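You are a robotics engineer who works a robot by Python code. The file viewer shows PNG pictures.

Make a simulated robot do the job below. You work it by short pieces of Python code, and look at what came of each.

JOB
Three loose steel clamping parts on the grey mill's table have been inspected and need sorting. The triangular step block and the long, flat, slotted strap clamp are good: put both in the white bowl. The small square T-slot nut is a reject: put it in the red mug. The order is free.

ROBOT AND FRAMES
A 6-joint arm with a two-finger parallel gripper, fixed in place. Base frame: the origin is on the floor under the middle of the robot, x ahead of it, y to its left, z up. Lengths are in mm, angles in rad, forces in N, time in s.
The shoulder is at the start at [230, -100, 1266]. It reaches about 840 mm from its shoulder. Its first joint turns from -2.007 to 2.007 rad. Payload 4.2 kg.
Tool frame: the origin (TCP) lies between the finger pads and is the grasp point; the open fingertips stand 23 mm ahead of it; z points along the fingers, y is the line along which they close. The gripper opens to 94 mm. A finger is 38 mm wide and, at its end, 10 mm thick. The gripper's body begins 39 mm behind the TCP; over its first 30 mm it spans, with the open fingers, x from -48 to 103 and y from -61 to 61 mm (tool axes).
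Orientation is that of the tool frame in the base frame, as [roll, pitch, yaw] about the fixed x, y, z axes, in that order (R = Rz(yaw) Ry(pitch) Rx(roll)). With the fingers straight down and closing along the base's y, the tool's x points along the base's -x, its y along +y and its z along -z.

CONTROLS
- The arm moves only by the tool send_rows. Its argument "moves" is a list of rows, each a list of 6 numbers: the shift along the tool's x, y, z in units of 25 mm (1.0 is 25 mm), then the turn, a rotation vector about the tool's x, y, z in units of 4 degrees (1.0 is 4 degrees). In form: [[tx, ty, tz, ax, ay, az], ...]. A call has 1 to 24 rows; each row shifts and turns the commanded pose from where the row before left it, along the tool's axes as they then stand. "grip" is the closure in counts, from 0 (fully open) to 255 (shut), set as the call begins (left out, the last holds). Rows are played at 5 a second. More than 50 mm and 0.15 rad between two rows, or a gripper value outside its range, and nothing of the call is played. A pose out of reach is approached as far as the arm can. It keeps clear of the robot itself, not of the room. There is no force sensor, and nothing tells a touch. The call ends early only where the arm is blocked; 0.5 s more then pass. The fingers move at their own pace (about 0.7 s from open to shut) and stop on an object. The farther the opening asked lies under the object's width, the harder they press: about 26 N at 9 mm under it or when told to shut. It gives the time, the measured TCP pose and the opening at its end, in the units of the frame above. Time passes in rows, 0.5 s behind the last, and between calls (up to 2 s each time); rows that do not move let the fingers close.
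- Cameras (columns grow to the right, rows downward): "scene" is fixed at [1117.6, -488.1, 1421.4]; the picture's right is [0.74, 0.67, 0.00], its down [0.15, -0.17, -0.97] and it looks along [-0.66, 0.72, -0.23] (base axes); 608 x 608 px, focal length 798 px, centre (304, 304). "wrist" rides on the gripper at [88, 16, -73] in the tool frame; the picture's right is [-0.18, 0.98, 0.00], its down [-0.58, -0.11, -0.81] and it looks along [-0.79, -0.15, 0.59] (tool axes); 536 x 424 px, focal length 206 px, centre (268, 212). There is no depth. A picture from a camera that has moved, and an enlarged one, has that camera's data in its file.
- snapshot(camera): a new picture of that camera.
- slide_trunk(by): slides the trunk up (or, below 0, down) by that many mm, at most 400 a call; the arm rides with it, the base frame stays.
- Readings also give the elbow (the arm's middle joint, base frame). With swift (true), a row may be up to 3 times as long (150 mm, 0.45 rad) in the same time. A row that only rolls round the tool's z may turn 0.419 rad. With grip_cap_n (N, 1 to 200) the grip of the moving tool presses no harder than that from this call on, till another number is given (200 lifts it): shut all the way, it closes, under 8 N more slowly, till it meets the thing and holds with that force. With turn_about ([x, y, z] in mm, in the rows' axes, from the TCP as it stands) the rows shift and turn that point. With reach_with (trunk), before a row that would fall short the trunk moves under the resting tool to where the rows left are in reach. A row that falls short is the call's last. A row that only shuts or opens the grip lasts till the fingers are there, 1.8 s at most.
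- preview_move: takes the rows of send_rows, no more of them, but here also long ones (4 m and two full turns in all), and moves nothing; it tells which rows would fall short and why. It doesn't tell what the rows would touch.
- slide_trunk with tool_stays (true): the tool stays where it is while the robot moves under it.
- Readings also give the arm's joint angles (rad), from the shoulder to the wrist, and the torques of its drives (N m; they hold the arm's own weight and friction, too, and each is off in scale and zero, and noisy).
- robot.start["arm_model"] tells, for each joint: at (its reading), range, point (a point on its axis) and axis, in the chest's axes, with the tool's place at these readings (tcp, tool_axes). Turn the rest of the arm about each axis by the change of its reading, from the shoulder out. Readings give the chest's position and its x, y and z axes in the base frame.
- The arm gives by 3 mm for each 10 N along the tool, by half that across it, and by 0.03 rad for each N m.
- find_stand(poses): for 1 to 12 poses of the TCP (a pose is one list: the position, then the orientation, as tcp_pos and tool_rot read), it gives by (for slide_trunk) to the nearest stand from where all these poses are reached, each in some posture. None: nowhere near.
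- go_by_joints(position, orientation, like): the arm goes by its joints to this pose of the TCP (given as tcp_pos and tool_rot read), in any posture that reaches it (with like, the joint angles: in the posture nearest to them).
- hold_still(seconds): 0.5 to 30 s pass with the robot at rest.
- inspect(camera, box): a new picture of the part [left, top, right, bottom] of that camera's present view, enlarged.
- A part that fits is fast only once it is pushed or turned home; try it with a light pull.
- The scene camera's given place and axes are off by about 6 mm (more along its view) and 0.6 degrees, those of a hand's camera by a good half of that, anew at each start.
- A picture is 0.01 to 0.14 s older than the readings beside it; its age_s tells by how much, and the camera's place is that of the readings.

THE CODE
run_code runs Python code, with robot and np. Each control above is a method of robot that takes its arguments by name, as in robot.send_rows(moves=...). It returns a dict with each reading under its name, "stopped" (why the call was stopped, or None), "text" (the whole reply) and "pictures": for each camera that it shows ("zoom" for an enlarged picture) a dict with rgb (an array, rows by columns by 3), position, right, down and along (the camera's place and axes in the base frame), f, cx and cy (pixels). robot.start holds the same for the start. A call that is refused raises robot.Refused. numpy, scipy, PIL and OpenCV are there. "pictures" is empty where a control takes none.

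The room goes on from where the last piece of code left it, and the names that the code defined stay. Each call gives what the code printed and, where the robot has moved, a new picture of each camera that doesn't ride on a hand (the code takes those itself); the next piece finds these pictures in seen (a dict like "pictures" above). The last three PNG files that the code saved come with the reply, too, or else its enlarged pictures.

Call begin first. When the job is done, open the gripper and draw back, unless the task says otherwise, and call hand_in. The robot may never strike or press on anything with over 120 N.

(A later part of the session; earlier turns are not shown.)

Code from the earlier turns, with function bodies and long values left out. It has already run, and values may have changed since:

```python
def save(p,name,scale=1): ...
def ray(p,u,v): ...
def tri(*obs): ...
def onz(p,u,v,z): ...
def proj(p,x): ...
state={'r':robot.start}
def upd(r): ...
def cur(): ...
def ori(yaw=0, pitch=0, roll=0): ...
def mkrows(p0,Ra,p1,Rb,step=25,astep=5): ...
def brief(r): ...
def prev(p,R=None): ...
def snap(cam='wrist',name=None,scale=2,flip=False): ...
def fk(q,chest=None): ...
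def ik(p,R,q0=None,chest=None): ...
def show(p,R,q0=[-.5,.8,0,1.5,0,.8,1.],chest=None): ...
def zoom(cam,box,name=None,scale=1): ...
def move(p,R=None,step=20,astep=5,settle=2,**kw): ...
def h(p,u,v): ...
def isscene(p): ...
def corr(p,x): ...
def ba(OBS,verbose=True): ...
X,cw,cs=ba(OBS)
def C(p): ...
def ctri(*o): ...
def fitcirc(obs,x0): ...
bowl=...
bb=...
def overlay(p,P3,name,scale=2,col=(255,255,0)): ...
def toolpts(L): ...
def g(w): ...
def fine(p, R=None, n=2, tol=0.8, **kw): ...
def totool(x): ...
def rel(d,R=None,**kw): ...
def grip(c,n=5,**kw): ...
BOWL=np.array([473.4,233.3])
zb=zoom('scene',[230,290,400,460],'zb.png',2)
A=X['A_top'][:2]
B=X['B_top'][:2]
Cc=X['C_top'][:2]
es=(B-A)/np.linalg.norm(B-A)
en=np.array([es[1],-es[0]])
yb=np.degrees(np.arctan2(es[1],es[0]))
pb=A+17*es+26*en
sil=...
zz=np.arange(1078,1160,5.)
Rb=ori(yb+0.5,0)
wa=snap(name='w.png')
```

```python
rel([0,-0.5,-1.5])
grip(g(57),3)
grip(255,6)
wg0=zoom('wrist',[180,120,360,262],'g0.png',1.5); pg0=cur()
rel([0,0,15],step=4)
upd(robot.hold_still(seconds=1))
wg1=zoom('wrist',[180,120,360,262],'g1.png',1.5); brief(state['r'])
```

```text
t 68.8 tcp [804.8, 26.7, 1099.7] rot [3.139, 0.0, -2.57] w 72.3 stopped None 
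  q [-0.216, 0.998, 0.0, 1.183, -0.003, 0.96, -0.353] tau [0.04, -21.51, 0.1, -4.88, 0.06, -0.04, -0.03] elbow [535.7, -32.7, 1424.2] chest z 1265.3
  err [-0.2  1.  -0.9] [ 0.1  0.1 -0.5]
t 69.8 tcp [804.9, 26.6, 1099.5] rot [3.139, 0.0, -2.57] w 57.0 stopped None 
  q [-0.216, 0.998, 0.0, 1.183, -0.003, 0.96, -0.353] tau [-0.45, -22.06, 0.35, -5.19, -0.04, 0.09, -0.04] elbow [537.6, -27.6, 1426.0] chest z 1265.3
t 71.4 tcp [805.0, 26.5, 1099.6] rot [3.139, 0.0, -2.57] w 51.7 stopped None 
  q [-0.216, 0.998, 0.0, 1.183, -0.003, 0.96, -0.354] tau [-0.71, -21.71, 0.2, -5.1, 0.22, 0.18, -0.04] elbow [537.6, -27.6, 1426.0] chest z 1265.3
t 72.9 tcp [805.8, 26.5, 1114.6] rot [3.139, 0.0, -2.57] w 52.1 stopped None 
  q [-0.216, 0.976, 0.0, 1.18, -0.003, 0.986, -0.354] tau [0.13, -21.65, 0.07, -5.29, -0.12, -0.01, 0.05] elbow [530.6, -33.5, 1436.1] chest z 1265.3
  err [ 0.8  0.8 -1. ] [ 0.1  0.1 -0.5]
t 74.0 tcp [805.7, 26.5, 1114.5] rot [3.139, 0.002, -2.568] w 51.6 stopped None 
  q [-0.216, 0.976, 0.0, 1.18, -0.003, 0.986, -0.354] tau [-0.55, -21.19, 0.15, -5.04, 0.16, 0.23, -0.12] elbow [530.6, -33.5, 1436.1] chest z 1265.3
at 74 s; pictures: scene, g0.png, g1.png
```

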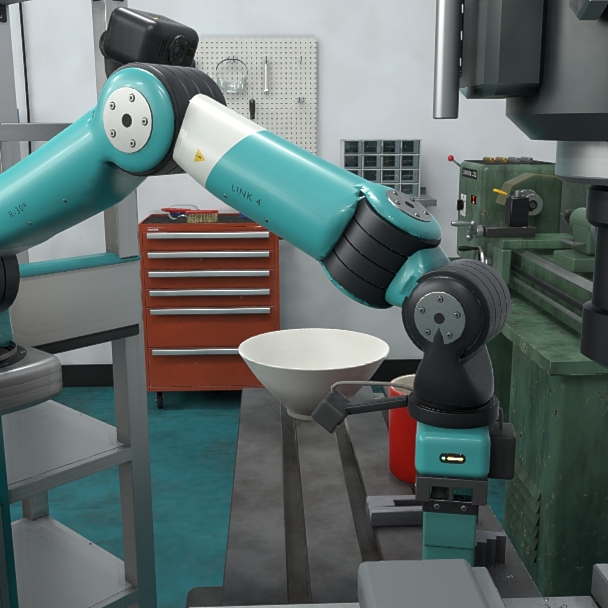

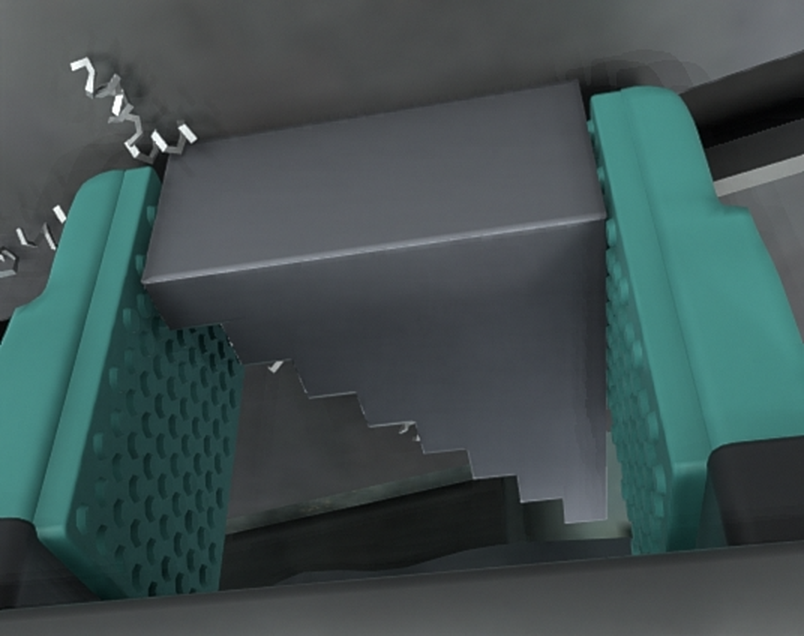

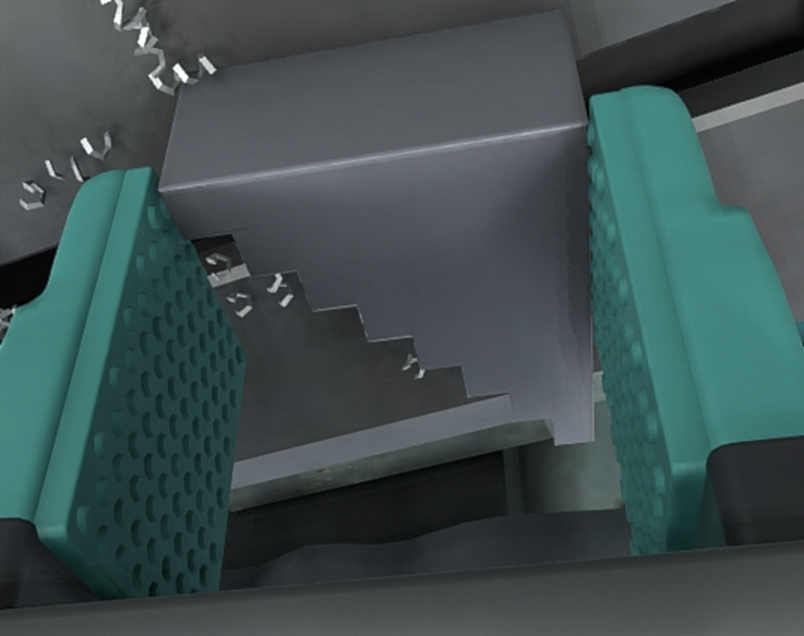

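```python
for nm,p,L in [('g0',wg0,[(606,217),(606,520),(143,283),(578,81),(168,155)]),('g1',wg1,[(587,125),(594,441),(158,190),(560,10),(180,82)])]:
    print(nm,[onz(C(p),u/1.5,v/1.5,z) for (u,v),z in zip(L,[1096.4]*3+[1071.5]*2)])
za=zoom('scene',[400,470,540,608],'z.png',1.5)
for i in range(4):
    r=upd(robot.hold_still(seconds=0.5));brief(r)
print(r['text'])
```

```text
g0 [array([ 777.9,   38.9, 1096.4]), array([ 833.1,   74.6, 1096.4]), array([ 805.8,   -4.6, 1096.4]), array([ 778.2,   39.4, 1071.5]), array([ 807.7,   -4.7, 1071.5])]
g1 [array([ 778.6,   39.7, 1096.4]), array([ 835.2,   76.2, 1096.4]), array([ 806.8,   -5.4, 1096.4]), array([ 778.8,   39.6, 1071.5]), array([ 808.4,   -5.4, 1071.5])]
t 74.5 tcp [805.6, 26.5, 1114.5] rot [3.138, -0.001, -2.567] w 51.6 stopped None 
  q [-0.216, 0.976, 0.0, 1.182, -0.003, 0.986, -0.354] tau [0.01, -21.43, 0.02, -4.94, -0.27, 0.13, 0.04] elbow [530.6, -33.5, 1436.1] chest z 1265.3
t 75.0 tcp [805.6, 26.4, 1114.5] rot [3.138, 0.001, -2.567] w 51.6 stopped None 
  q [-0.216, 0.974, 0.0, 1.182, -0.003, 0.986, -0.354] tau [0.2, -21.02, 0.3, -5.15, -0.04, 0.21, -0.02] elbow [530.6, -33.5, 1436.1] chest z 1265.3
t 75.5 tcp [805.6, 26.4, 1114.5] rot [3.138, -0.001, -2.567] w 51.6 stopped None 
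  q [-0.216, 0.974, 0.0, 1.182, -0.003, 0.986, -0.354] tau [0.26, -21.09, 0.17, -5.13, -0.29, 0.08, -0.02] elbow [530.6, -33.5, 1436.1] chest z 1265.3
t 76.0 tcp [805.6, 26.5, 1114.5] rot [3.138, -0.001, -2.567] w 51.6 stopped None 
  q [-0.216, 0.976, 0.0, 1.18, -0.003, 0.986, -0.354] tau [-0.02, -21.99, 0.17, -4.97, -0.25, -0.14, 0.0] elbow [530.6, -33.5, 1436.1] chest z 1265.3
t: 76.0
tcp_pos: [805.6, 26.5, 1114.5]
tool_rot: [3.138, -0.001, -2.567]
gripper_width: 51.6
joint angles: [-0.216, 0.976, 0.0, 1.18, -0.003, 0.986, -0.354]
joint torques: [-0.02, -21.99, 0.17, -4.97, -0.25, -0.14, 0.0]
elbow: [530.6, -33.5, 1436.1]
trunk travel left (down, up): [-861.0, 129.0]
chest position: [231.4, -0.3, 1265.3]
chest axes: [[1.0, 0.0, -0.0001], [0.0, 1.0, 0.0], [0.0001, 0.0, 1.0]]
at 76 s; pictures: scene, z.png
```

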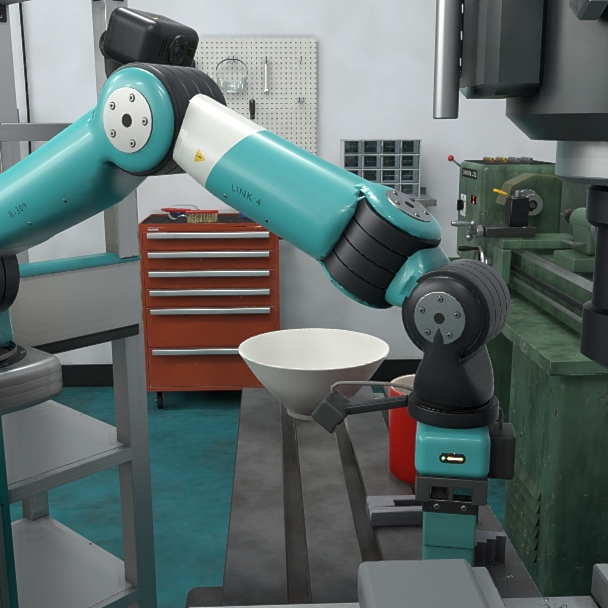

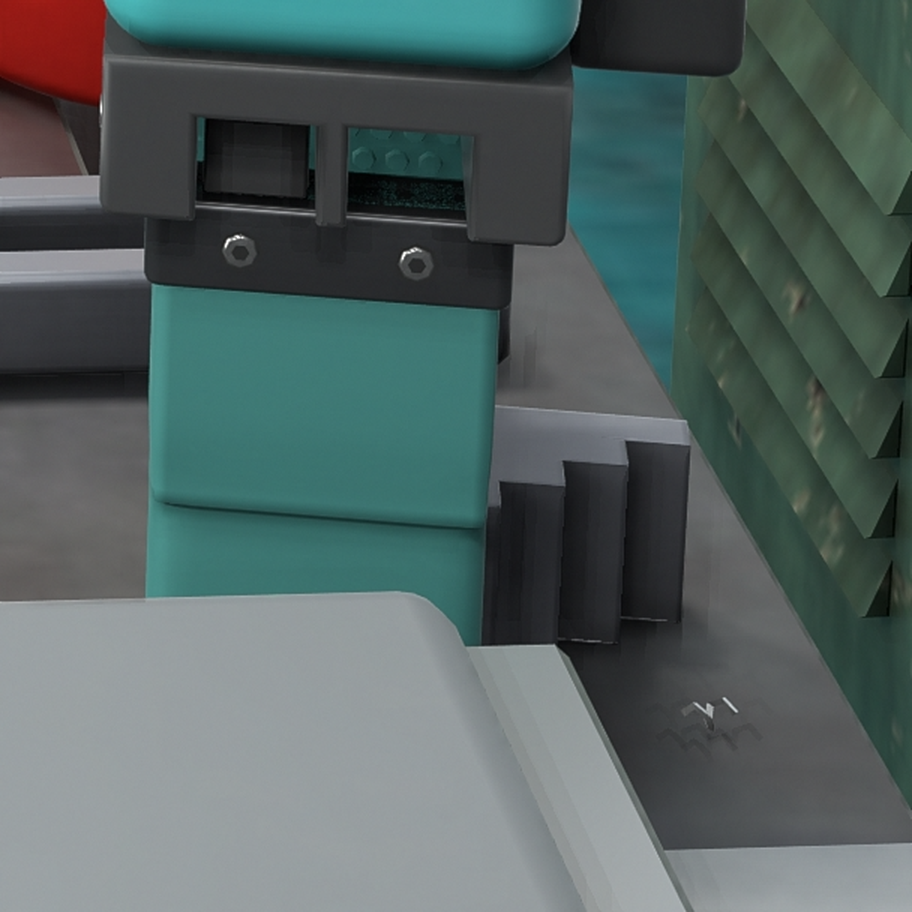

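```python
grip(g(66),4)
A=np.array([778.3,39.5]); pb=A+14*es+26*en
state['off']=np.array([0,-1.,1.])
fine([pb[0],pb[1],1096],Rb,step=5,n=1,tol=1.5)
grip(g(57),3)
grip(255,8,grip_cap_n=20)
for i in range(4):
    r=upd(robot.hold_still(seconds=0.5));brief(r)
wg0=zoom('wrist',[180,120,360,262],'g0.png',1.5); pg0=cur()
```

```text
t 77.2 tcp [805.7, 26.4, 1114.4] rot [3.138, -0.001, -2.567] w 65.7 stopped None 
  q [-0.215, 0.976, 0.0, 1.18, -0.003, 0.986, -0.354] tau [-0.2, -21.82, 0.38, -4.98, -0.06, 0.02, -0.04] elbow [530.6, -33.5, 1436.1] chest z 1265.3
t 78.5 tcp [803.8, 25.6, 1094.3] rot [3.138, -0.001, -2.567] w 65.7 stopped None 
  q [-0.215, 1.004, 0.0, 1.19, -0.003, 0.948, -0.354] tau [-0.54, -22.55, 0.31, -4.77, 0.02, -0.03, 0.01] elbow [538.4, -34.1, 1421.3] chest z 1265.3
  err [-0.3  1.4 -2.7] [ 0.1  0.2 -0.4]
t 79.2 tcp [803.9, 24.0, 1096.0] rot [3.138, -0.001, -2.567] w 65.7 stopped None 
  q [-0.213, 1.002, 0.0, 1.189, -0.003, 0.951, -0.358] tau [-0.16, -21.15, 0.11, -4.95, -0.04, 0.04, -0.02] elbow [539.9, -31.8, 1424.7] chest z 1265.3
  err [-0.5  0.  -2.2] [ 0.1  0.2 -0.4]
t 80.2 tcp [804.0, 24.0, 1095.8] rot [3.138, -0.001, -2.567] w 56.7 stopped None 
  q [-0.213, 1.002, 0.0, 1.189, -0.003, 0.951, -0.358] tau [-0.59, -21.85, 0.48, -5.03, -0.02, 0.0, -0.06] elbow [539.9, -31.8, 1424.7] chest z 1265.3
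t 82.2 tcp [803.6, 24.2, 1095.7] rot [3.138, -0.001, -2.567] w 51.8 stopped None 
  q [-0.211, 1.0, 0.0, 1.194, -0.003, 0.949, -0.358] tau [-0.62, -22.06, 0.03, -4.34, 0.21, -0.16, -0.08] elbow [539.9, -31.8, 1424.7] chest z 1265.3
t 82.7 tcp [803.6, 24.3, 1095.7] rot [3.138, -0.001, -2.567] w 51.8 stopped None 
  q [-0.211, 1.0, 0.0, 1.194, -0.003, 0.949, -0.358] tau [-0.06, -22.12, 0.0, -4.18, 0.07, -0.01, -0.09] elbow [539.9, -31.8, 1424.7] chest z 1265.3
t 83.2 tcp [803.6, 24.2, 1095.7] rot [3.138, -0.001, -2.567] w 51.8 stopped None 
  q [-0.213, 1.0, 0.0, 1.194, -0.003, 0.949, -0.358] tau [0.08, -21.4, 0.34, -4.7, -0.12, 0.0, 0.07] elbow [539.9, -31.8, 1424.7] chest z 1265.3
t 83.7 tcp [803.6, 24.2, 1095.7] rot [3.14, 0.0, -2.568] w 51.8 stopped None 
  q [-0.211, 1.0, 0.0, 1.194, -0.003, 0.949, -0.358] tau [-0.3, -21.1, 0.21, -4.97, 0.27, 0.08, -0.13] elbow [539.9, -31.8, 1424.7] chest z 1265.3
t 84.2 tcp [803.6, 24.2, 1095.7] rot [3.14, 0.0, -2.568] w 51.8 stopped None 
  q [-0.211, 1.0, 0.0, 1.194, -0.003, 0.949, -0.358] tau [-0.42, -21.88, -0.01, -4.78, 0.23, 0.06, -0.07] elbow [539.9, -31.8, 1424.7] chest z 1265.3
at 84 s; pictures: scene, g0.png
```

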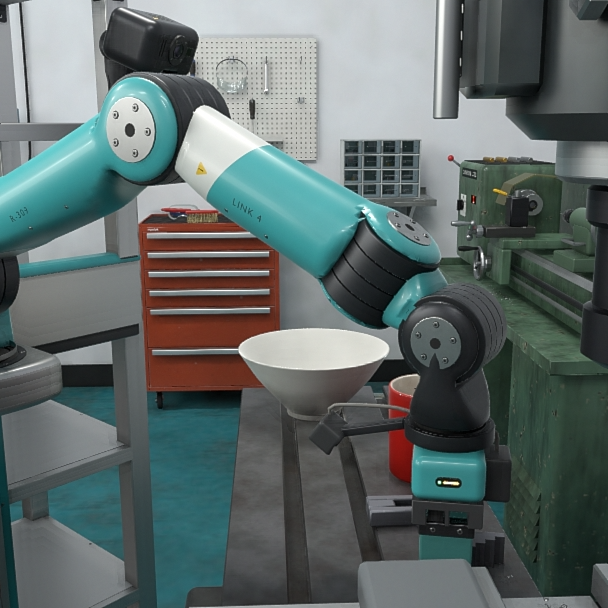

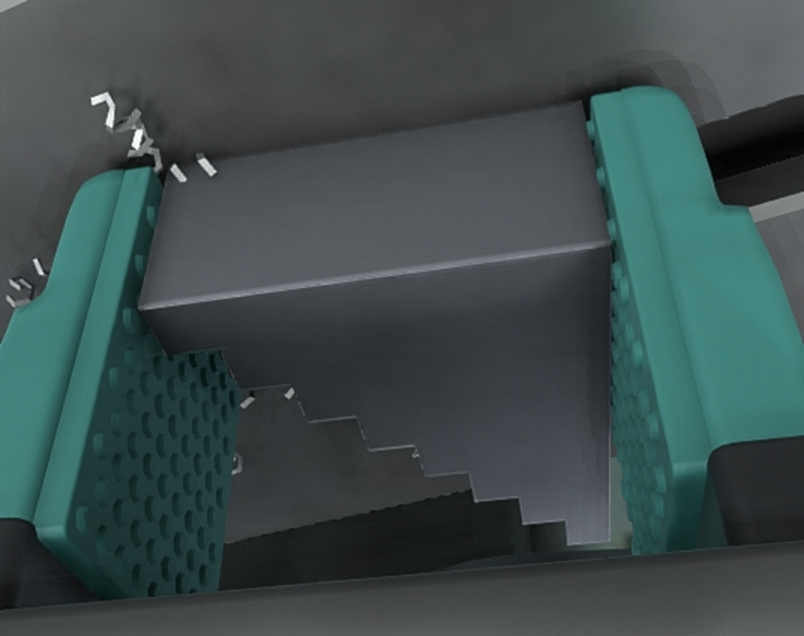

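```python
def blk(p,L,sc=1.5):
    return [onz(C(p),u/sc,v/sc,z) for (u,v),z in zip(L,[1096.4]*3+[1071.5]*2)]
print(blk(wg0,[(611,242),(609,542),(138,309),(582,101),(168,175)]))
rel([0,0,6],step=6,settle=0)
wg1=zoom('wrist',[180,120,360,262],'g1.png',1.5)
r=upd(robot.hold_still(seconds=2));brief(r)
wg2=zoom('wrist',[180,120,360,262],'g2.png',1.5)
```

```text
[array([ 777.4,   37.7, 1096.4]), array([ 834. ,   74. , 1096.4]), array([ 805.8,   -6.4, 1096.4]), array([ 777.7,   38.2, 1071.5]), array([ 807.2,   -6.1, 1071.5])]
t 84.9 tcp [804.3, 25.1, 1100.9] rot [3.14, 0.0, -2.569] w 51.8 stopped None 
  q [-0.215, 0.993, 0.0, 1.189, -0.002, 0.962, -0.358] tau [-0.13, -24.98, 0.48, -5.78, -0.07, 0.09, 0.05] elbow [536.8, -36.1, 1425.4] chest z 1265.2
  err [-0.1  1.1 -3.3] [ 0.1  0.  -0.5]
t 86.9 tcp [804.9, 25.3, 1102.8] rot [3.14, 0.002, -2.569] w 51.8 stopped None 
  q [-0.215, 0.99, 0.0, 1.189, -0.002, 0.963, -0.356] tau [-0.16, -23.83, -0.04, -6.15, -0.03, 0.07, 0.0] elbow [533.2, -32.9, 1427.3] chest z 1265.3
at 87 s; pictures: scene, g1.png, g2.png
```

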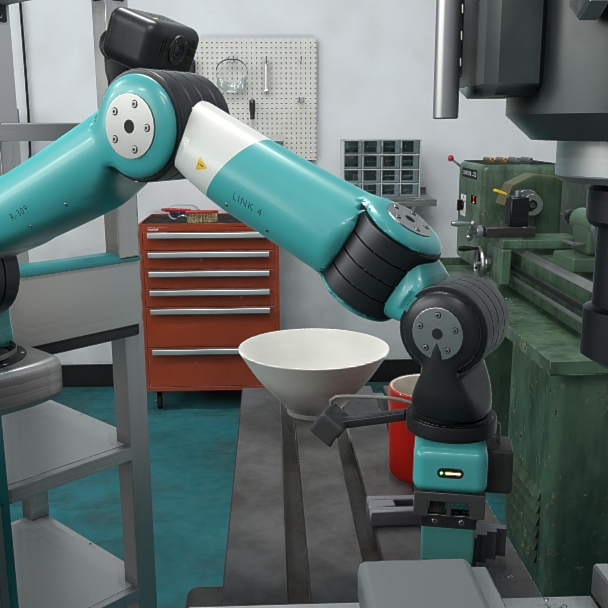

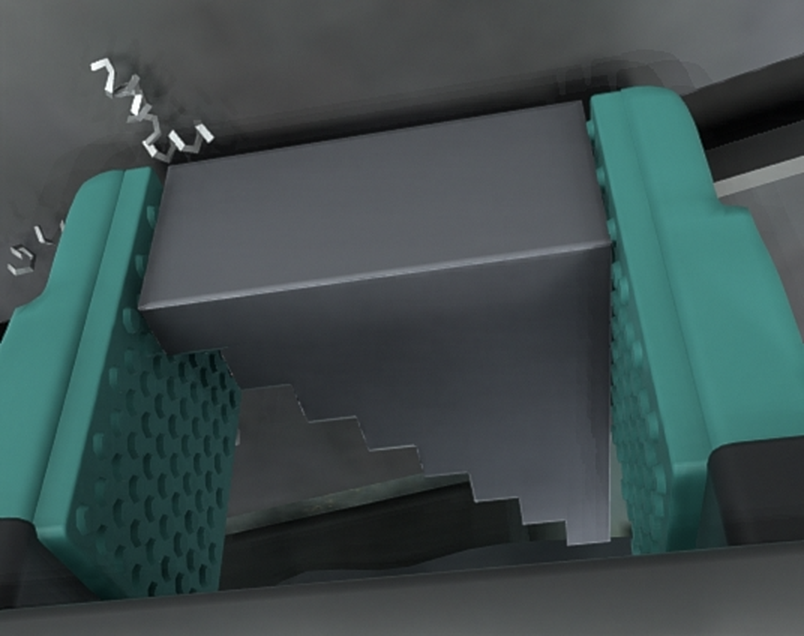

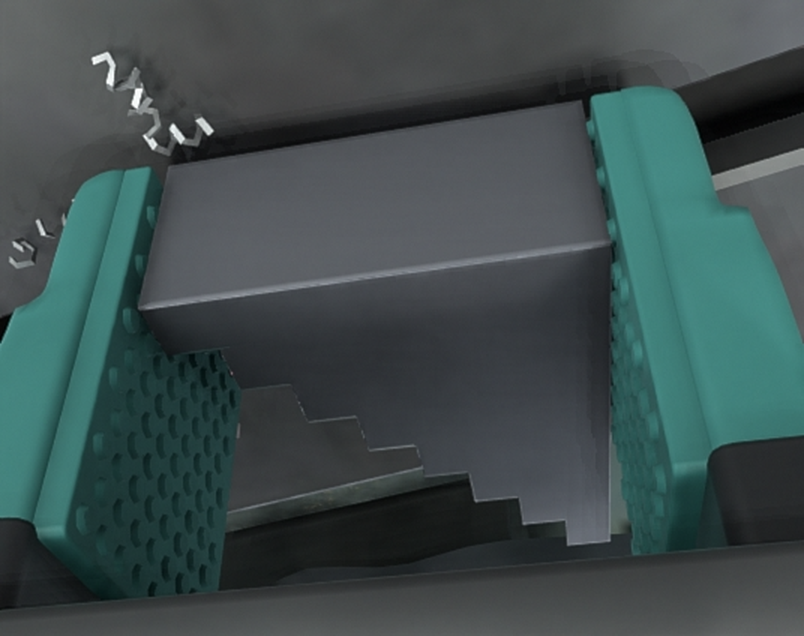

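```python
for x in blk(wg0,[(611,242),(609,542),(138,309),(582,101),(168,175)]): print(pg0[1].inv().apply(x-pg0[0]))
rel([0,0,22],step=6)
r=upd(robot.hold_still(seconds=4));brief(r)
wg1=zoom('wrist',[180,120,360,262],'g1.png',1.5)
```

```text
[14.6 25.6 -0.7]
[-52.5  25.3  -0.7]
[ 14.8 -26.9  -0.7]
[14.2 25.8 24.2]
[ 13.4 -27.5  24.2]
t 88.1 tcp [803.4, 25.8, 1125.8] rot [3.14, 0.002, -2.569] w 51.8 stopped None 
  q [-0.215, 0.951, 0.0, 1.192, -0.003, 1.0, -0.356] tau [0.1, -23.51, -0.11, -5.56, -0.07, -0.04, -0.1] elbow [527.3, -34.4, 1440.9] chest z 1265.3
  err [-1.   1.8 -0.4] [ 0.1 -0.  -0.5]
t 92.1 tcp [803.4, 25.7, 1125.6] rot [3.14, 0.002, -2.569] w 51.8 stopped None 
  q [-0.215, 0.951, 0.0, 1.192, -0.003, 1.0, -0.356] tau [0.24, -23.13, 0.19, -5.93, -0.05, -0.01, -0.02] elbow [529.4, -36.6, 1441.6] chest z 1265.3
at 92 s; pictures: scene, g1.png
```

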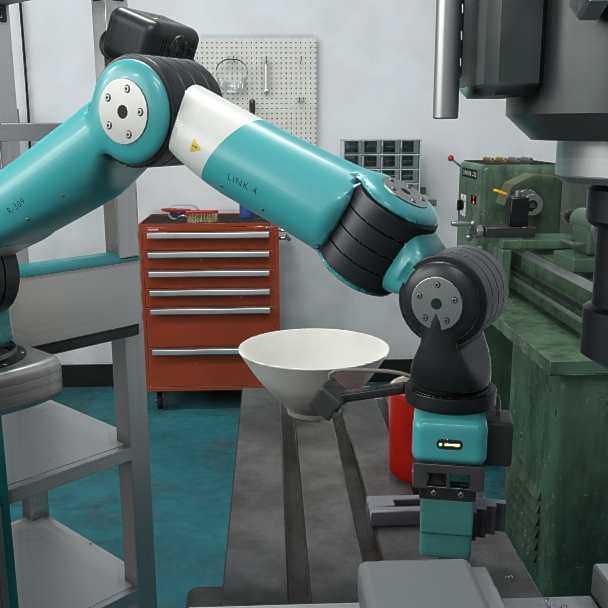

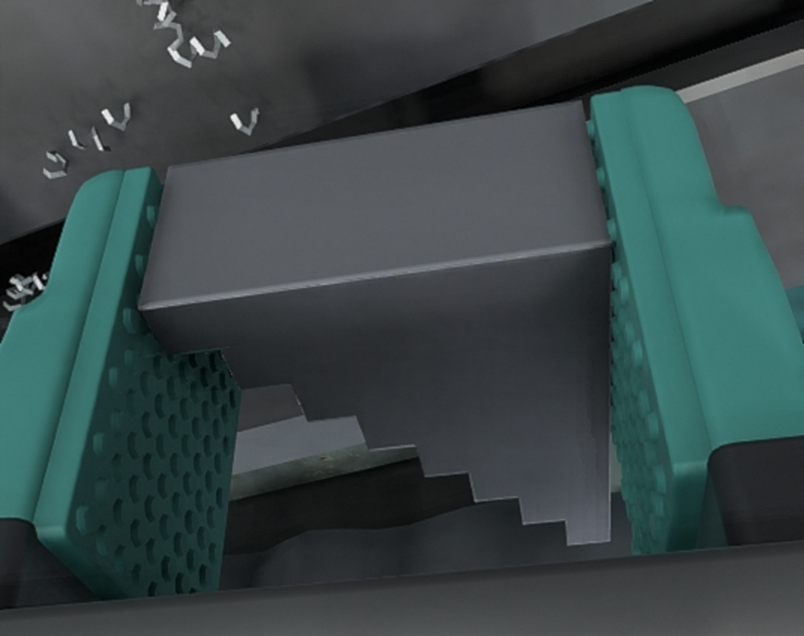

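```python
move([720,15,1140],step=12,settle=0)
move([620,70,1205],step=12,settle=1)
wg1=zoom('wrist',[180,120,360,262],'g1.png',1.5)
Rp=ori(30,0)
pp=np.r_[BOWL,0]+Rp.apply([13.5,0,0]); print(pp)
move([pp[0],pp[1],1205],Rp,step=12)
wa=snap(name='w.png')
```

```text
t 94.2 tcp [718.7, 16.7, 1139.2] rot [3.14, 0.002, -2.569] w 51.8 stopped None 
  q [-0.232, 0.709, 0.0, 1.637, -0.002, 0.798, -0.339] tau [-0.46, -19.96, 0.01, -4.82, -0.01, -0.06, -0.01] elbow [479.6, -42.4, 1507.7] chest z 1265.2
  err [-1.3  1.7 -0.8] [ 0.1 -0.  -0.5]
t 96.9 tcp [619.5, 73.0, 1204.8] rot [3.14, 0.002, -2.569] w 51.8 stopped None 
  q [-0.417, 0.421, 0.0, 1.916, -0.002, 0.805, -0.154] tau [0.36, -15.88, -0.07, -4.96, -0.12, -0.06, -0.06] elbow [392.7, -25.2, 1570.0] chest z 1265.3
  err [-0.5  3.  -0.2] [ 0.1 -0.  -0.5]
[461.7 226.6   0. ]
t 101.2 tcp [461.8, 230.4, 1204.3] rot [3.141, 0.0, -2.623] w 51.8 stopped None 
  q [-0.958, 0.374, 0.0, 2.0, -0.002, 0.768, 0.442] tau [0.76, -14.99, 0.27, -4.47, -0.09, -0.05, -0.06] elbow [320.0, 31.9, 1577.6] chest z 1265.3
  err [ 0.1  3.8 -0.7] [ 0.   0.  -0.3]
at 101 s; pictures: scene, g1.png, w.png
```

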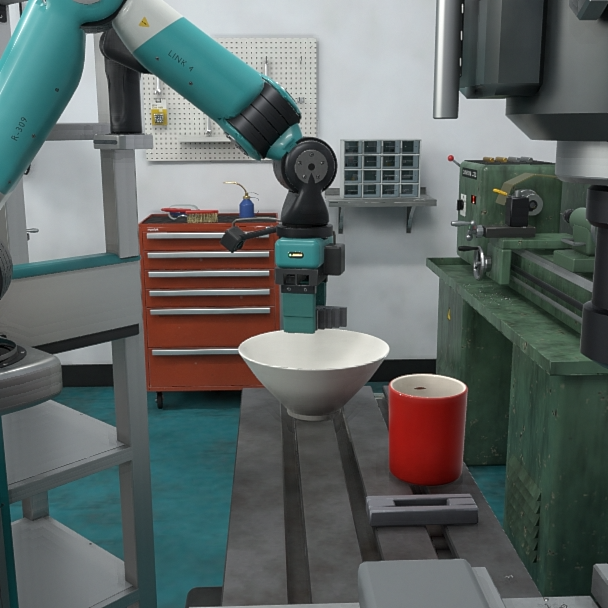

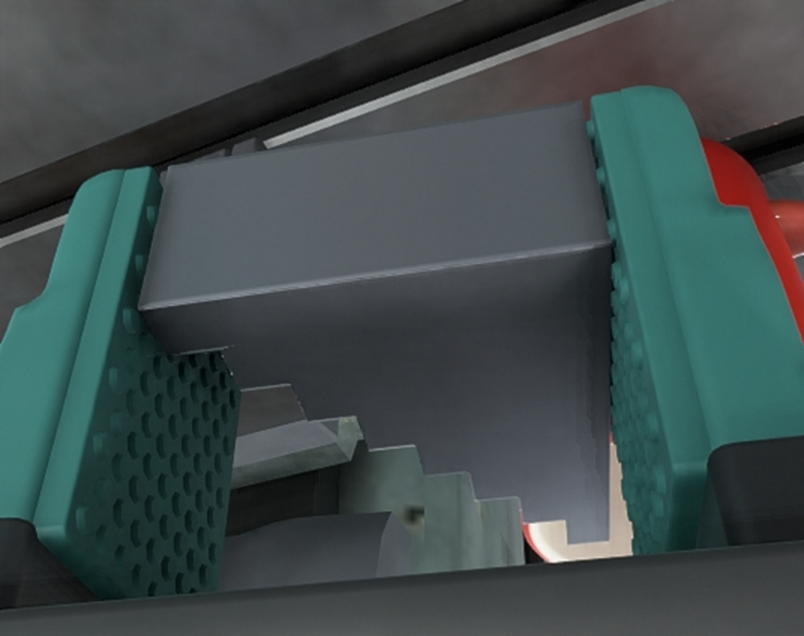

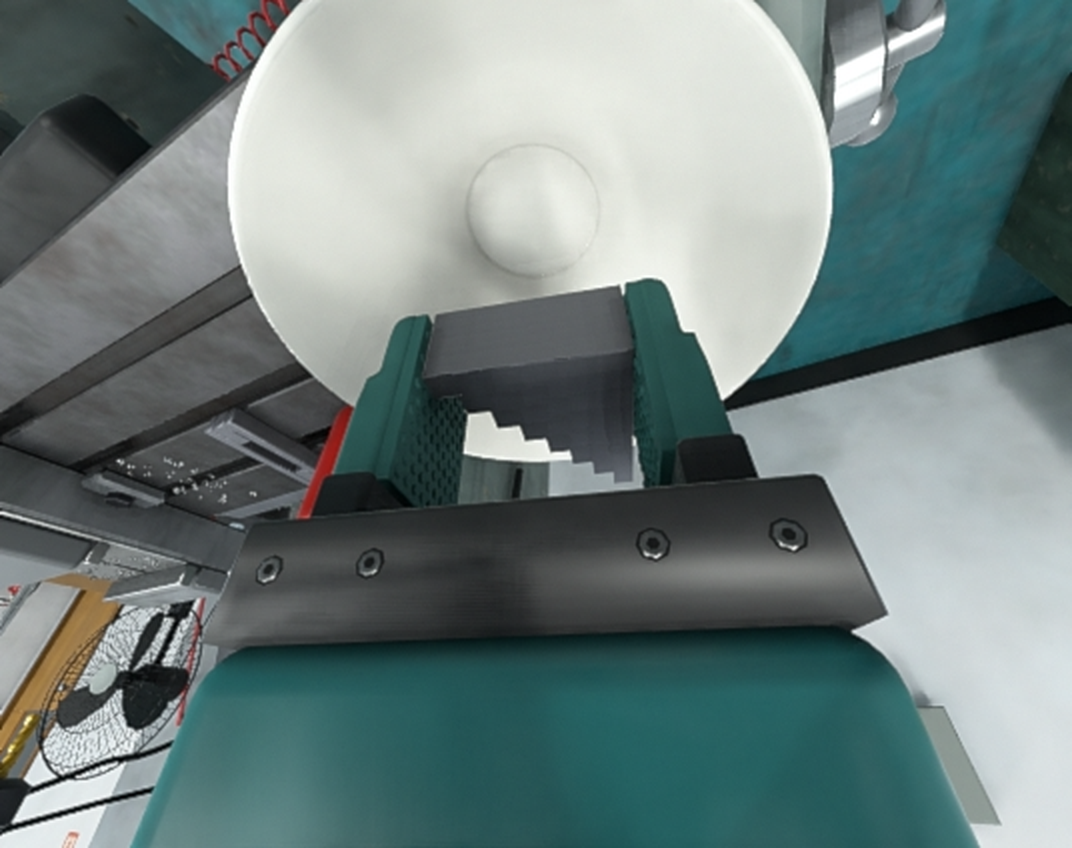

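```python
b2=[h(wa,*a) for a in [(228,190),(833,185),(250,72),(800,62),(270,335),(790,330),(500,461),(330,410),(740,390)]]
print(fitcirc(b2+bowl,[473,233,1158,95]))
bb2=[h(wa,*a) for a in [(467,208),(600,208),(533,143),(535,277)]]
print(fitcirc(bb2+bb,[473,233,1082,30]))
print([np.linalg.norm(onz(C(wa),u,v,1157.8)[:2]-BOWL).round(1) for _,u,v in b2])
state['off']=np.array([0,-2.5,1.])
fine([pp[0],pp[1],1160],Rp,step=10,n=1,tol=1.5)
fine([pp[0],pp[1],1131],Rp,step=6,n=1,tol=1.5)
wa=snap(name='w.png'); zb0=zoom('scene',[230,290,400,460],'zb.png',1.5)
```

```text
(array([ 474.2,  232.3, 1158.9,   95.5]), array([-0.7, -0.3, -0.1, -0.4,  1.1,  0. ,  0.1,  6.7,  1.4, -1. , -0.4,
       -1.3, -0.7, -0.6, -0.9,  0.6, -1.6,  1.5,  0.8, -2.7, -0.7, -1.4,
       -0. ,  0.2,  0.7, -1.2,  0.3,  2.6]))
(array([ 473.4,  233.1, 1082.6,   30.7]), array([ 0.5,  0.5,  0.7,  0.5,  0.6, -0.2,  0.2,  1.2, -1.6, -2. ,  0.3,
       -0.2, -0.1,  0.4, -0.6,  0.1]))
[np.float64(95.9), np.float64(94.3), np.float64(96.1), np.float64(94.2), np.float64(99.1), np.float64(95.3), np.float64(98.1), np.float64(107.1), np.float64(97.6)]
t 102.8 tcp [462.8, 227.8, 1158.7] rot [3.141, 0.0, -2.623] w 51.8 stopped None 
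  q [-0.955, 0.459, 0.0, 2.047, -0.002, 0.634, 0.436] tau [-0.33, -14.68, 0.09, -4.57, -0.06, 0.06, 0.02] elbow [339.1, 51.6, 1562.0] chest z 1265.3
  err [ 1.1  3.8 -2.3] [ 0.   0.  -0.3]
t 103.4 tcp [461.5, 227.3, 1159.5] rot [3.141, 0.0, -2.623] w 51.8 stopped None 
  q [-0.955, 0.456, 0.0, 2.049, -0.002, 0.637, 0.436] tau [0.07, -15.27, 0.12, -4.3, -0.06, 0.04, -0.06] elbow [337.3, 52.2, 1564.0] chest z 1265.3
  err [ 0.6  4.1 -2.4] [ 0.   0.  -0.3]
t 104.9 tcp [461.3, 226.1, 1129.9] rot [3.141, 0.0, -2.623] w 51.8 stopped None 
  q [-0.955, 0.518, 0.0, 2.066, -0.002, 0.555, 0.436] tau [-0.38, -16.37, 0.24, -3.45, -0.02, -0.01, -0.04] elbow [350.0, 67.1, 1550.6] chest z 1265.3
  err [ 0.4  2.9 -3. ] [ 0.   0.  -0.3]
at 105 s; pictures: scene, w.png, zb.png
```

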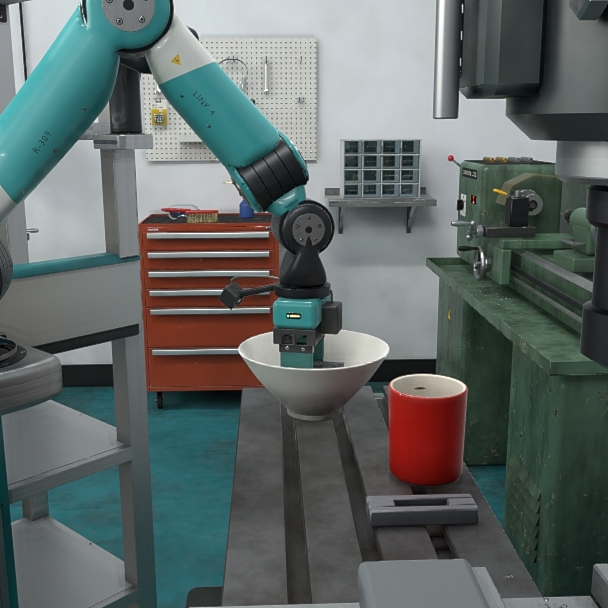

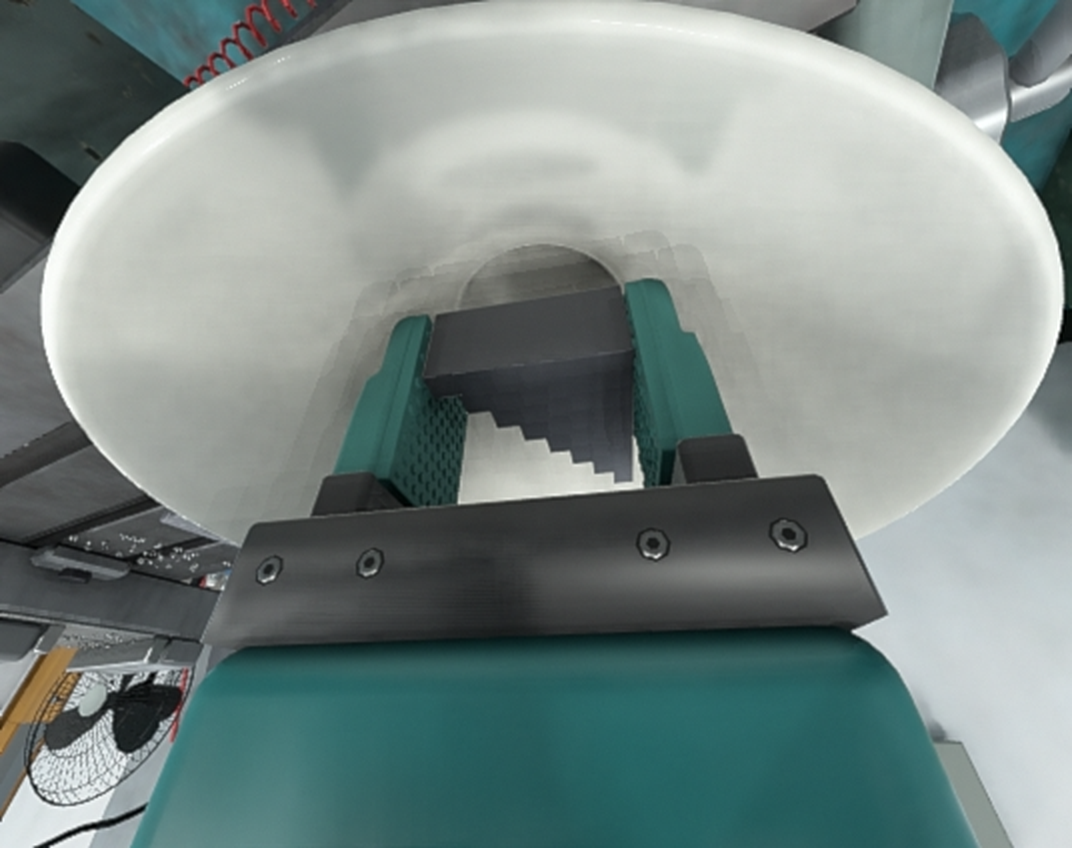

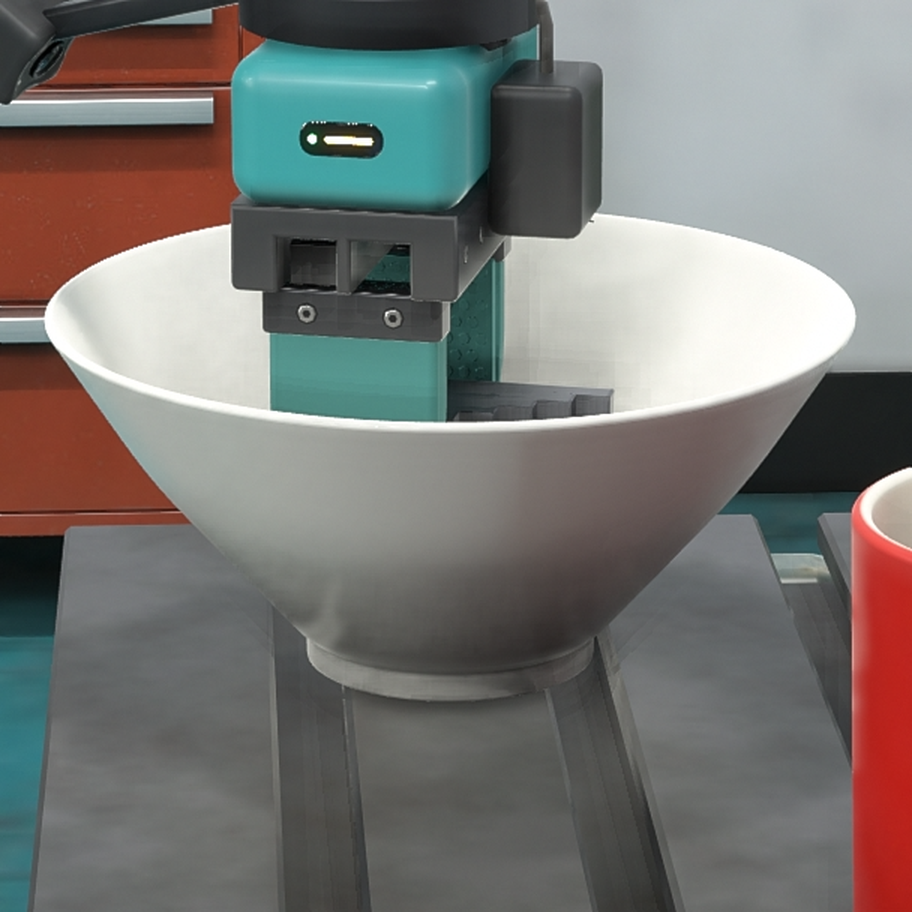

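```python
import cv2
def shift(a,b,box,m=14):
    l,t,r,bt=box
    ga=cv2.cvtColor(a['rgb'],cv2.COLOR_RGB2GRAY).astype(np.float32);gb=cv2.cvtColor(b['rgb'],cv2.COLOR_RGB2GRAY).astype(np.float32)
    res=cv2.matchTemplate(gb[t-m:bt+m,l-m:r+m],ga[t:bt,l:r],cv2.TM_CCOEFF_NORMED)
    _,mx,_,(x,y)=cv2.minMaxLoc(res)
    def sub(v,i): return i if i==0 or i==len(v)-1 else i+0.5*(v[i-1]-v[i+1])/(v[i-1]-2*v[i]+v[i+1])
    return np.array([sub(res[y],x)-m,sub(res[:,x],y)-m])
def bowlmove(ref=None):
    z=zoom('scene',[230,290,400,460]); ref=zb0 if ref is None else ref
    return np.r_[shift(ref,z,(22,188,60,240)),shift(ref,z,(535,175,585,240))]*0.353
print(bowlmove())
for i in range(4):
    rel([0,0,-2],settle=2); d=bowlmove(); print('bowl mm',np.round(d,2).tolist())
    if np.abs(d).max()>0.3: break
wa=snap(name='w.png')
```

```text
[-0.  0.  0.  0.]
t 105.7 tcp [460.9, 227.6, 1128.8] rot [3.141, 0.0, -2.623] w 51.8 stopped None 
  q [-0.955, 0.524, 0.0, 2.065, -0.002, 0.553, 0.436] tau [-0.61, -16.14, -0.04, -3.5, 0.05, -0.1, 0.03] elbow [348.6, 68.1, 1552.2] chest z 1265.3
  err [-0.   4.4 -2.1] [ 0.   0.  -0.3]
bowl mm [-0.0, -0.0, 0.0, 0.0]
t 106.4 tcp [462.5, 227.2, 1126.6] rot [3.141, 0.0, -2.623] w 51.8 stopped None 
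  q [-0.955, 0.529, 0.0, 2.065, -0.002, 0.546, 0.436] tau [-0.31, -16.02, 0.24, -3.56, -0.04, -0.03, 0.02] elbow [350.9, 69.6, 1552.9] chest z 1265.3
  err [ 1.6  4.  -2.3] [ 0.   0.  -0.3]
bowl mm [0.0, -0.0, -0.0, -0.0]
t 107.1 tcp [459.4, 227.1, 1124.9] rot [3.141, 0.0, -2.623] w 51.8 stopped None 
  q [-0.955, 0.532, 0.0, 2.066, -0.002, 0.543, 0.436] tau [-0.12, -15.28, 0.59, -3.31, -0.06, -0.07, 0.01] elbow [351.3, 70.3, 1547.5] chest z 1265.3
  err [-1.5  3.9 -2. ] [ 0.   0.  -0.3]
bowl mm [0.0, -0.0, -0.0, -0.0]
t 107.8 tcp [461.2, 227.2, 1122.7] rot [3.141, 0.0, -2.623] w 51.8 stopped None 
  q [-0.955, 0.538, 0.0, 2.066, -0.002, 0.536, 0.436] tau [-0.21, -16.36, -0.18, -3.46, -0.13, 0.03, -0.01] elbow [352.0, 71.8, 1546.9] chest z 1265.3
  err [ 0.3  4.  -2.2] [ 0.   0.  -0.3]
bowl mm [0.0, -0.0, 0.0, 0.0]
at 108 s; pictures: scene, w.png
```

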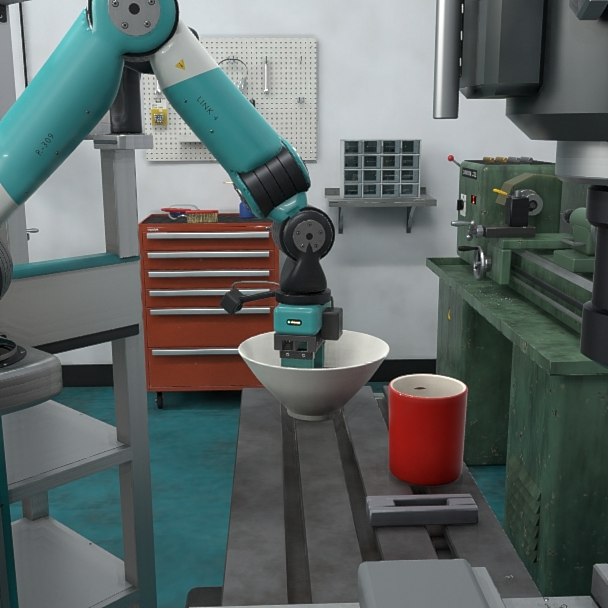

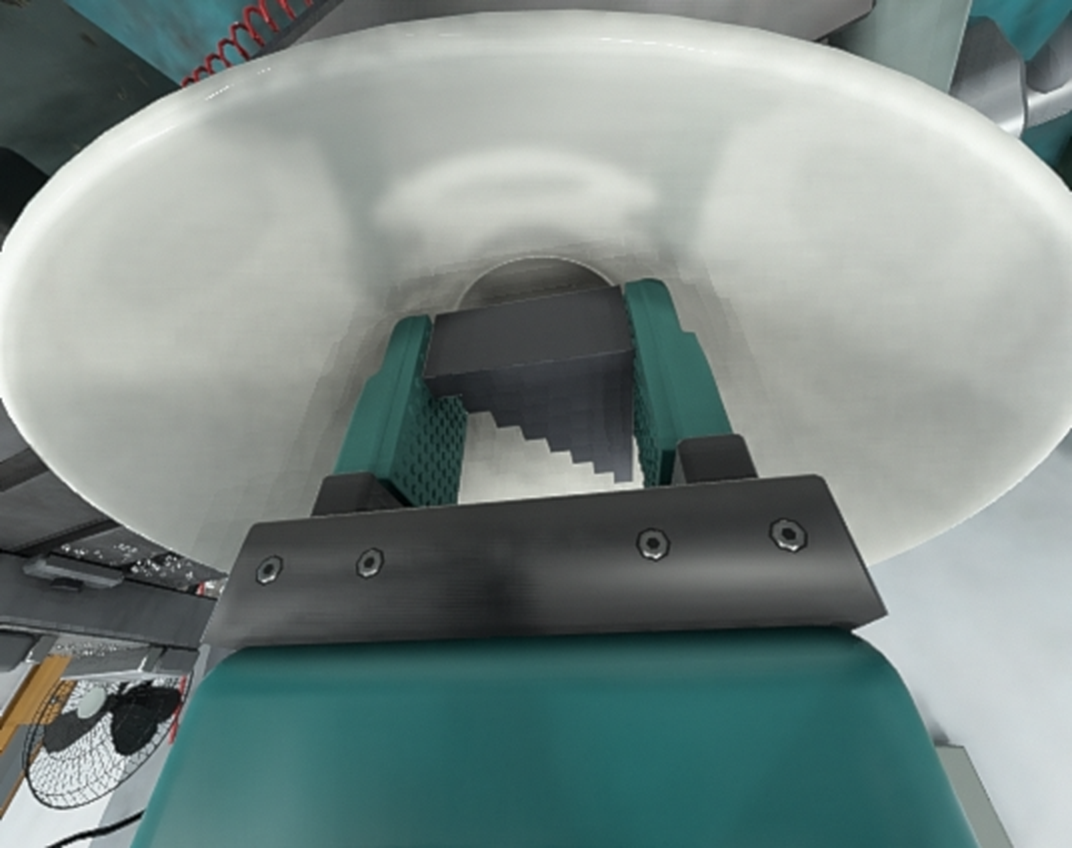

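```python
rel([0,0,-1.5],settle=2); print('bowl mm',np.round(bowlmove(),2).tolist())
grip(g(56),6); print('bowl mm',np.round(bowlmove(),2).tolist())
wa=snap(name='w.png')
```

```text
t 108.5 tcp [460.7, 226.7, 1122.3] rot [3.139, 0.0, -2.623] w 51.8 stopped None 
  q [-0.953, 0.538, 0.0, 2.07, -0.003, 0.532, 0.438] tau [0.17, -14.86, 0.21, -3.12, -0.03, 0.16, -0.08] elbow [352.0, 71.8, 1546.9] chest z 1265.3
  err [-0.2  3.5 -1.1] [ 0.1  0.1 -0.3]
bowl mm [-0.0, 0.0, -0.009999999776482582, -0.0]
t 110.1 tcp [461.2, 227.0, 1122.7] rot [-3.14, 0.002, -2.626] w 55.4 stopped None 
  q [-0.956, 0.538, 0.0, 2.066, 0.003, 0.536, 0.438] tau [-0.54, -12.62, 0.1, -2.04, -0.21, 0.17, 0.0] elbow [352.0, 72.4, 1548.1] chest z 1265.3
bowl mm [-0.05000000074505806, 0.0, -0.05999999865889549, 0.009999999776482582]
at 110 s; pictures: scene, w.png
```

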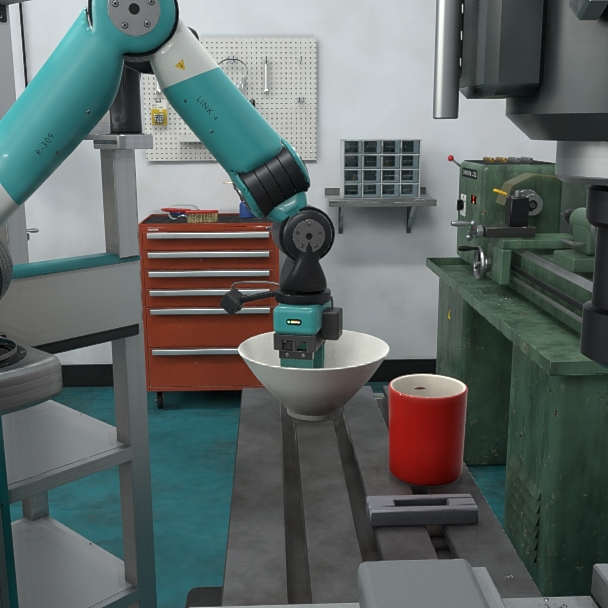

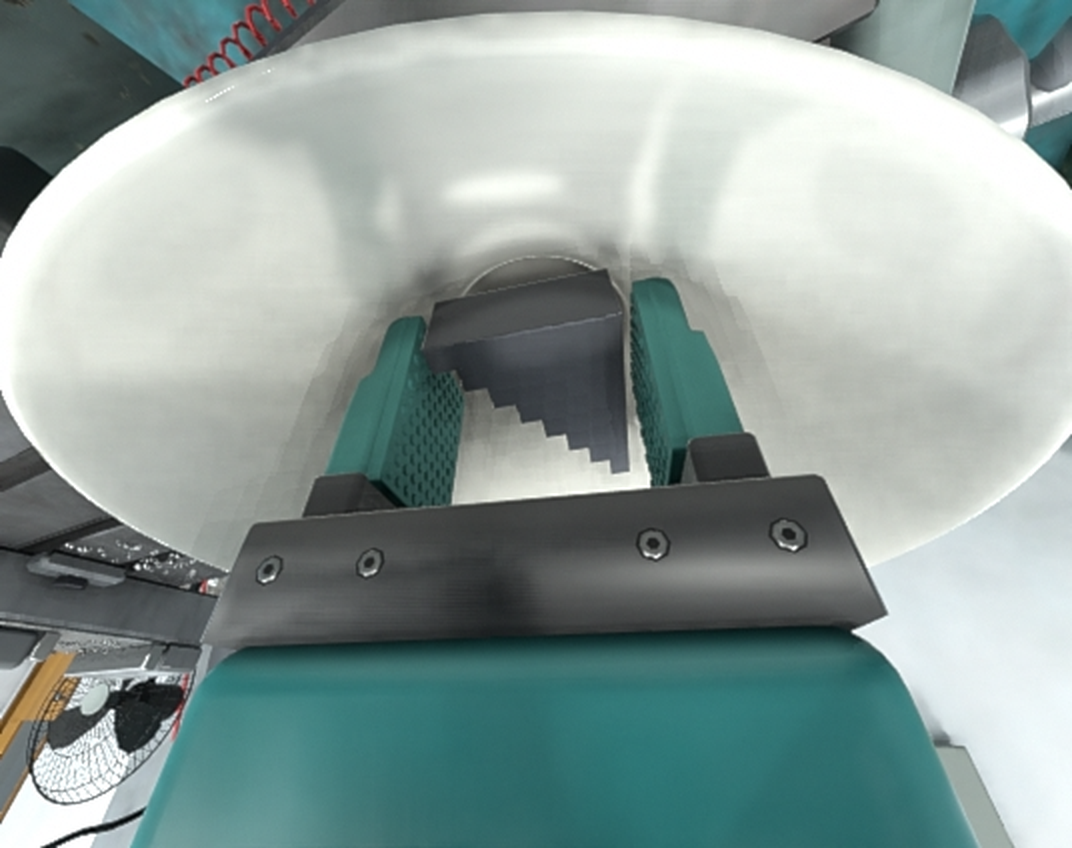

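```python
rel([0,0,6],step=3,settle=0)
rel([0,0,24],step=6,grip=g(62))
print('bowl mm',np.round(bowlmove(),2).tolist())
move([490,240,1205],Rp,step=12,grip=g(80))
k1=zoom('wrist',[190,40,350,167],'k1.png',2)
move([465,255,1205],ori(120,0),step=12,astep=8)
k2=zoom('wrist',[190,40,350,167],'k2.png',2)
print('bowl mm',np.round(bowlmove(),2).tolist())
```

```text
t 110.8 tcp [461.1, 225.2, 1128.0] rot [-3.138, 0.002, -2.624] w 56.1 stopped None 
  q [-0.956, 0.525, 0.0, 2.07, 0.005, 0.546, 0.436] tau [0.57, -14.54, 0.34, -3.21, 0.07, 0.11, -0.01] elbow [349.5, 68.8, 1550.4] chest z 1265.3
  err [ 0.2  2.  -1.4] [-0.1 -0.2 -0.3]
t 112.1 tcp [459.2, 226.4, 1151.2] rot [-3.138, 0.002, -2.624] w 61.8 stopped None 
  q [-0.958, 0.469, 0.0, 2.063, 0.005, 0.609, 0.438] tau [-0.08, -13.79, 0.25, -3.16, 0.0, -0.04, 0.02] elbow [337.8, 57.2, 1562.0] chest z 1265.3
  err [-1.7  3.2 -2.2] [-0.1 -0.2 -0.3]
bowl mm [-0.20000000298023224, 0.029999999329447746, -0.20999999344348907, -0.07999999821186066]
t 113.8 tcp [490.7, 241.4, 1202.6] rot [-3.138, 0.002, -2.624] w 79.9 stopped None 
  q [-0.923, 0.436, 0.0, 1.899, 0.007, 0.808, 0.4] tau [-0.43, -14.14, -0.03, -3.75, 0.07, -0.06, -0.02] elbow [338.1, 42.6, 1566.8] chest z 1265.3
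  err [ 0.7  1.4 -2.4] [-0.1 -0.2 -0.3]
t 116.7 tcp [464.2, 258.9, 1201.8] rot [-3.138, 0.001, -1.05] w 79.9 stopped None 
  q [-0.993, 0.431, 0.0, 1.906, 0.0, 0.803, -1.1] tau [-0.26, -13.67, -0.13, -4.41, 0.04, 0.06, -0.01] elbow [329.2, 50.2, 1567.7] chest z 1265.3
  err [-0.8  3.9 -3.2] [ 0.2 -0.1 -0.2]
bowl mm [-0.15000000596046448, -0.029999999329447746, -0.3100000023841858, -0.12999999523162842]
at 117 s; pictures: scene, k1.png, k2.png
```

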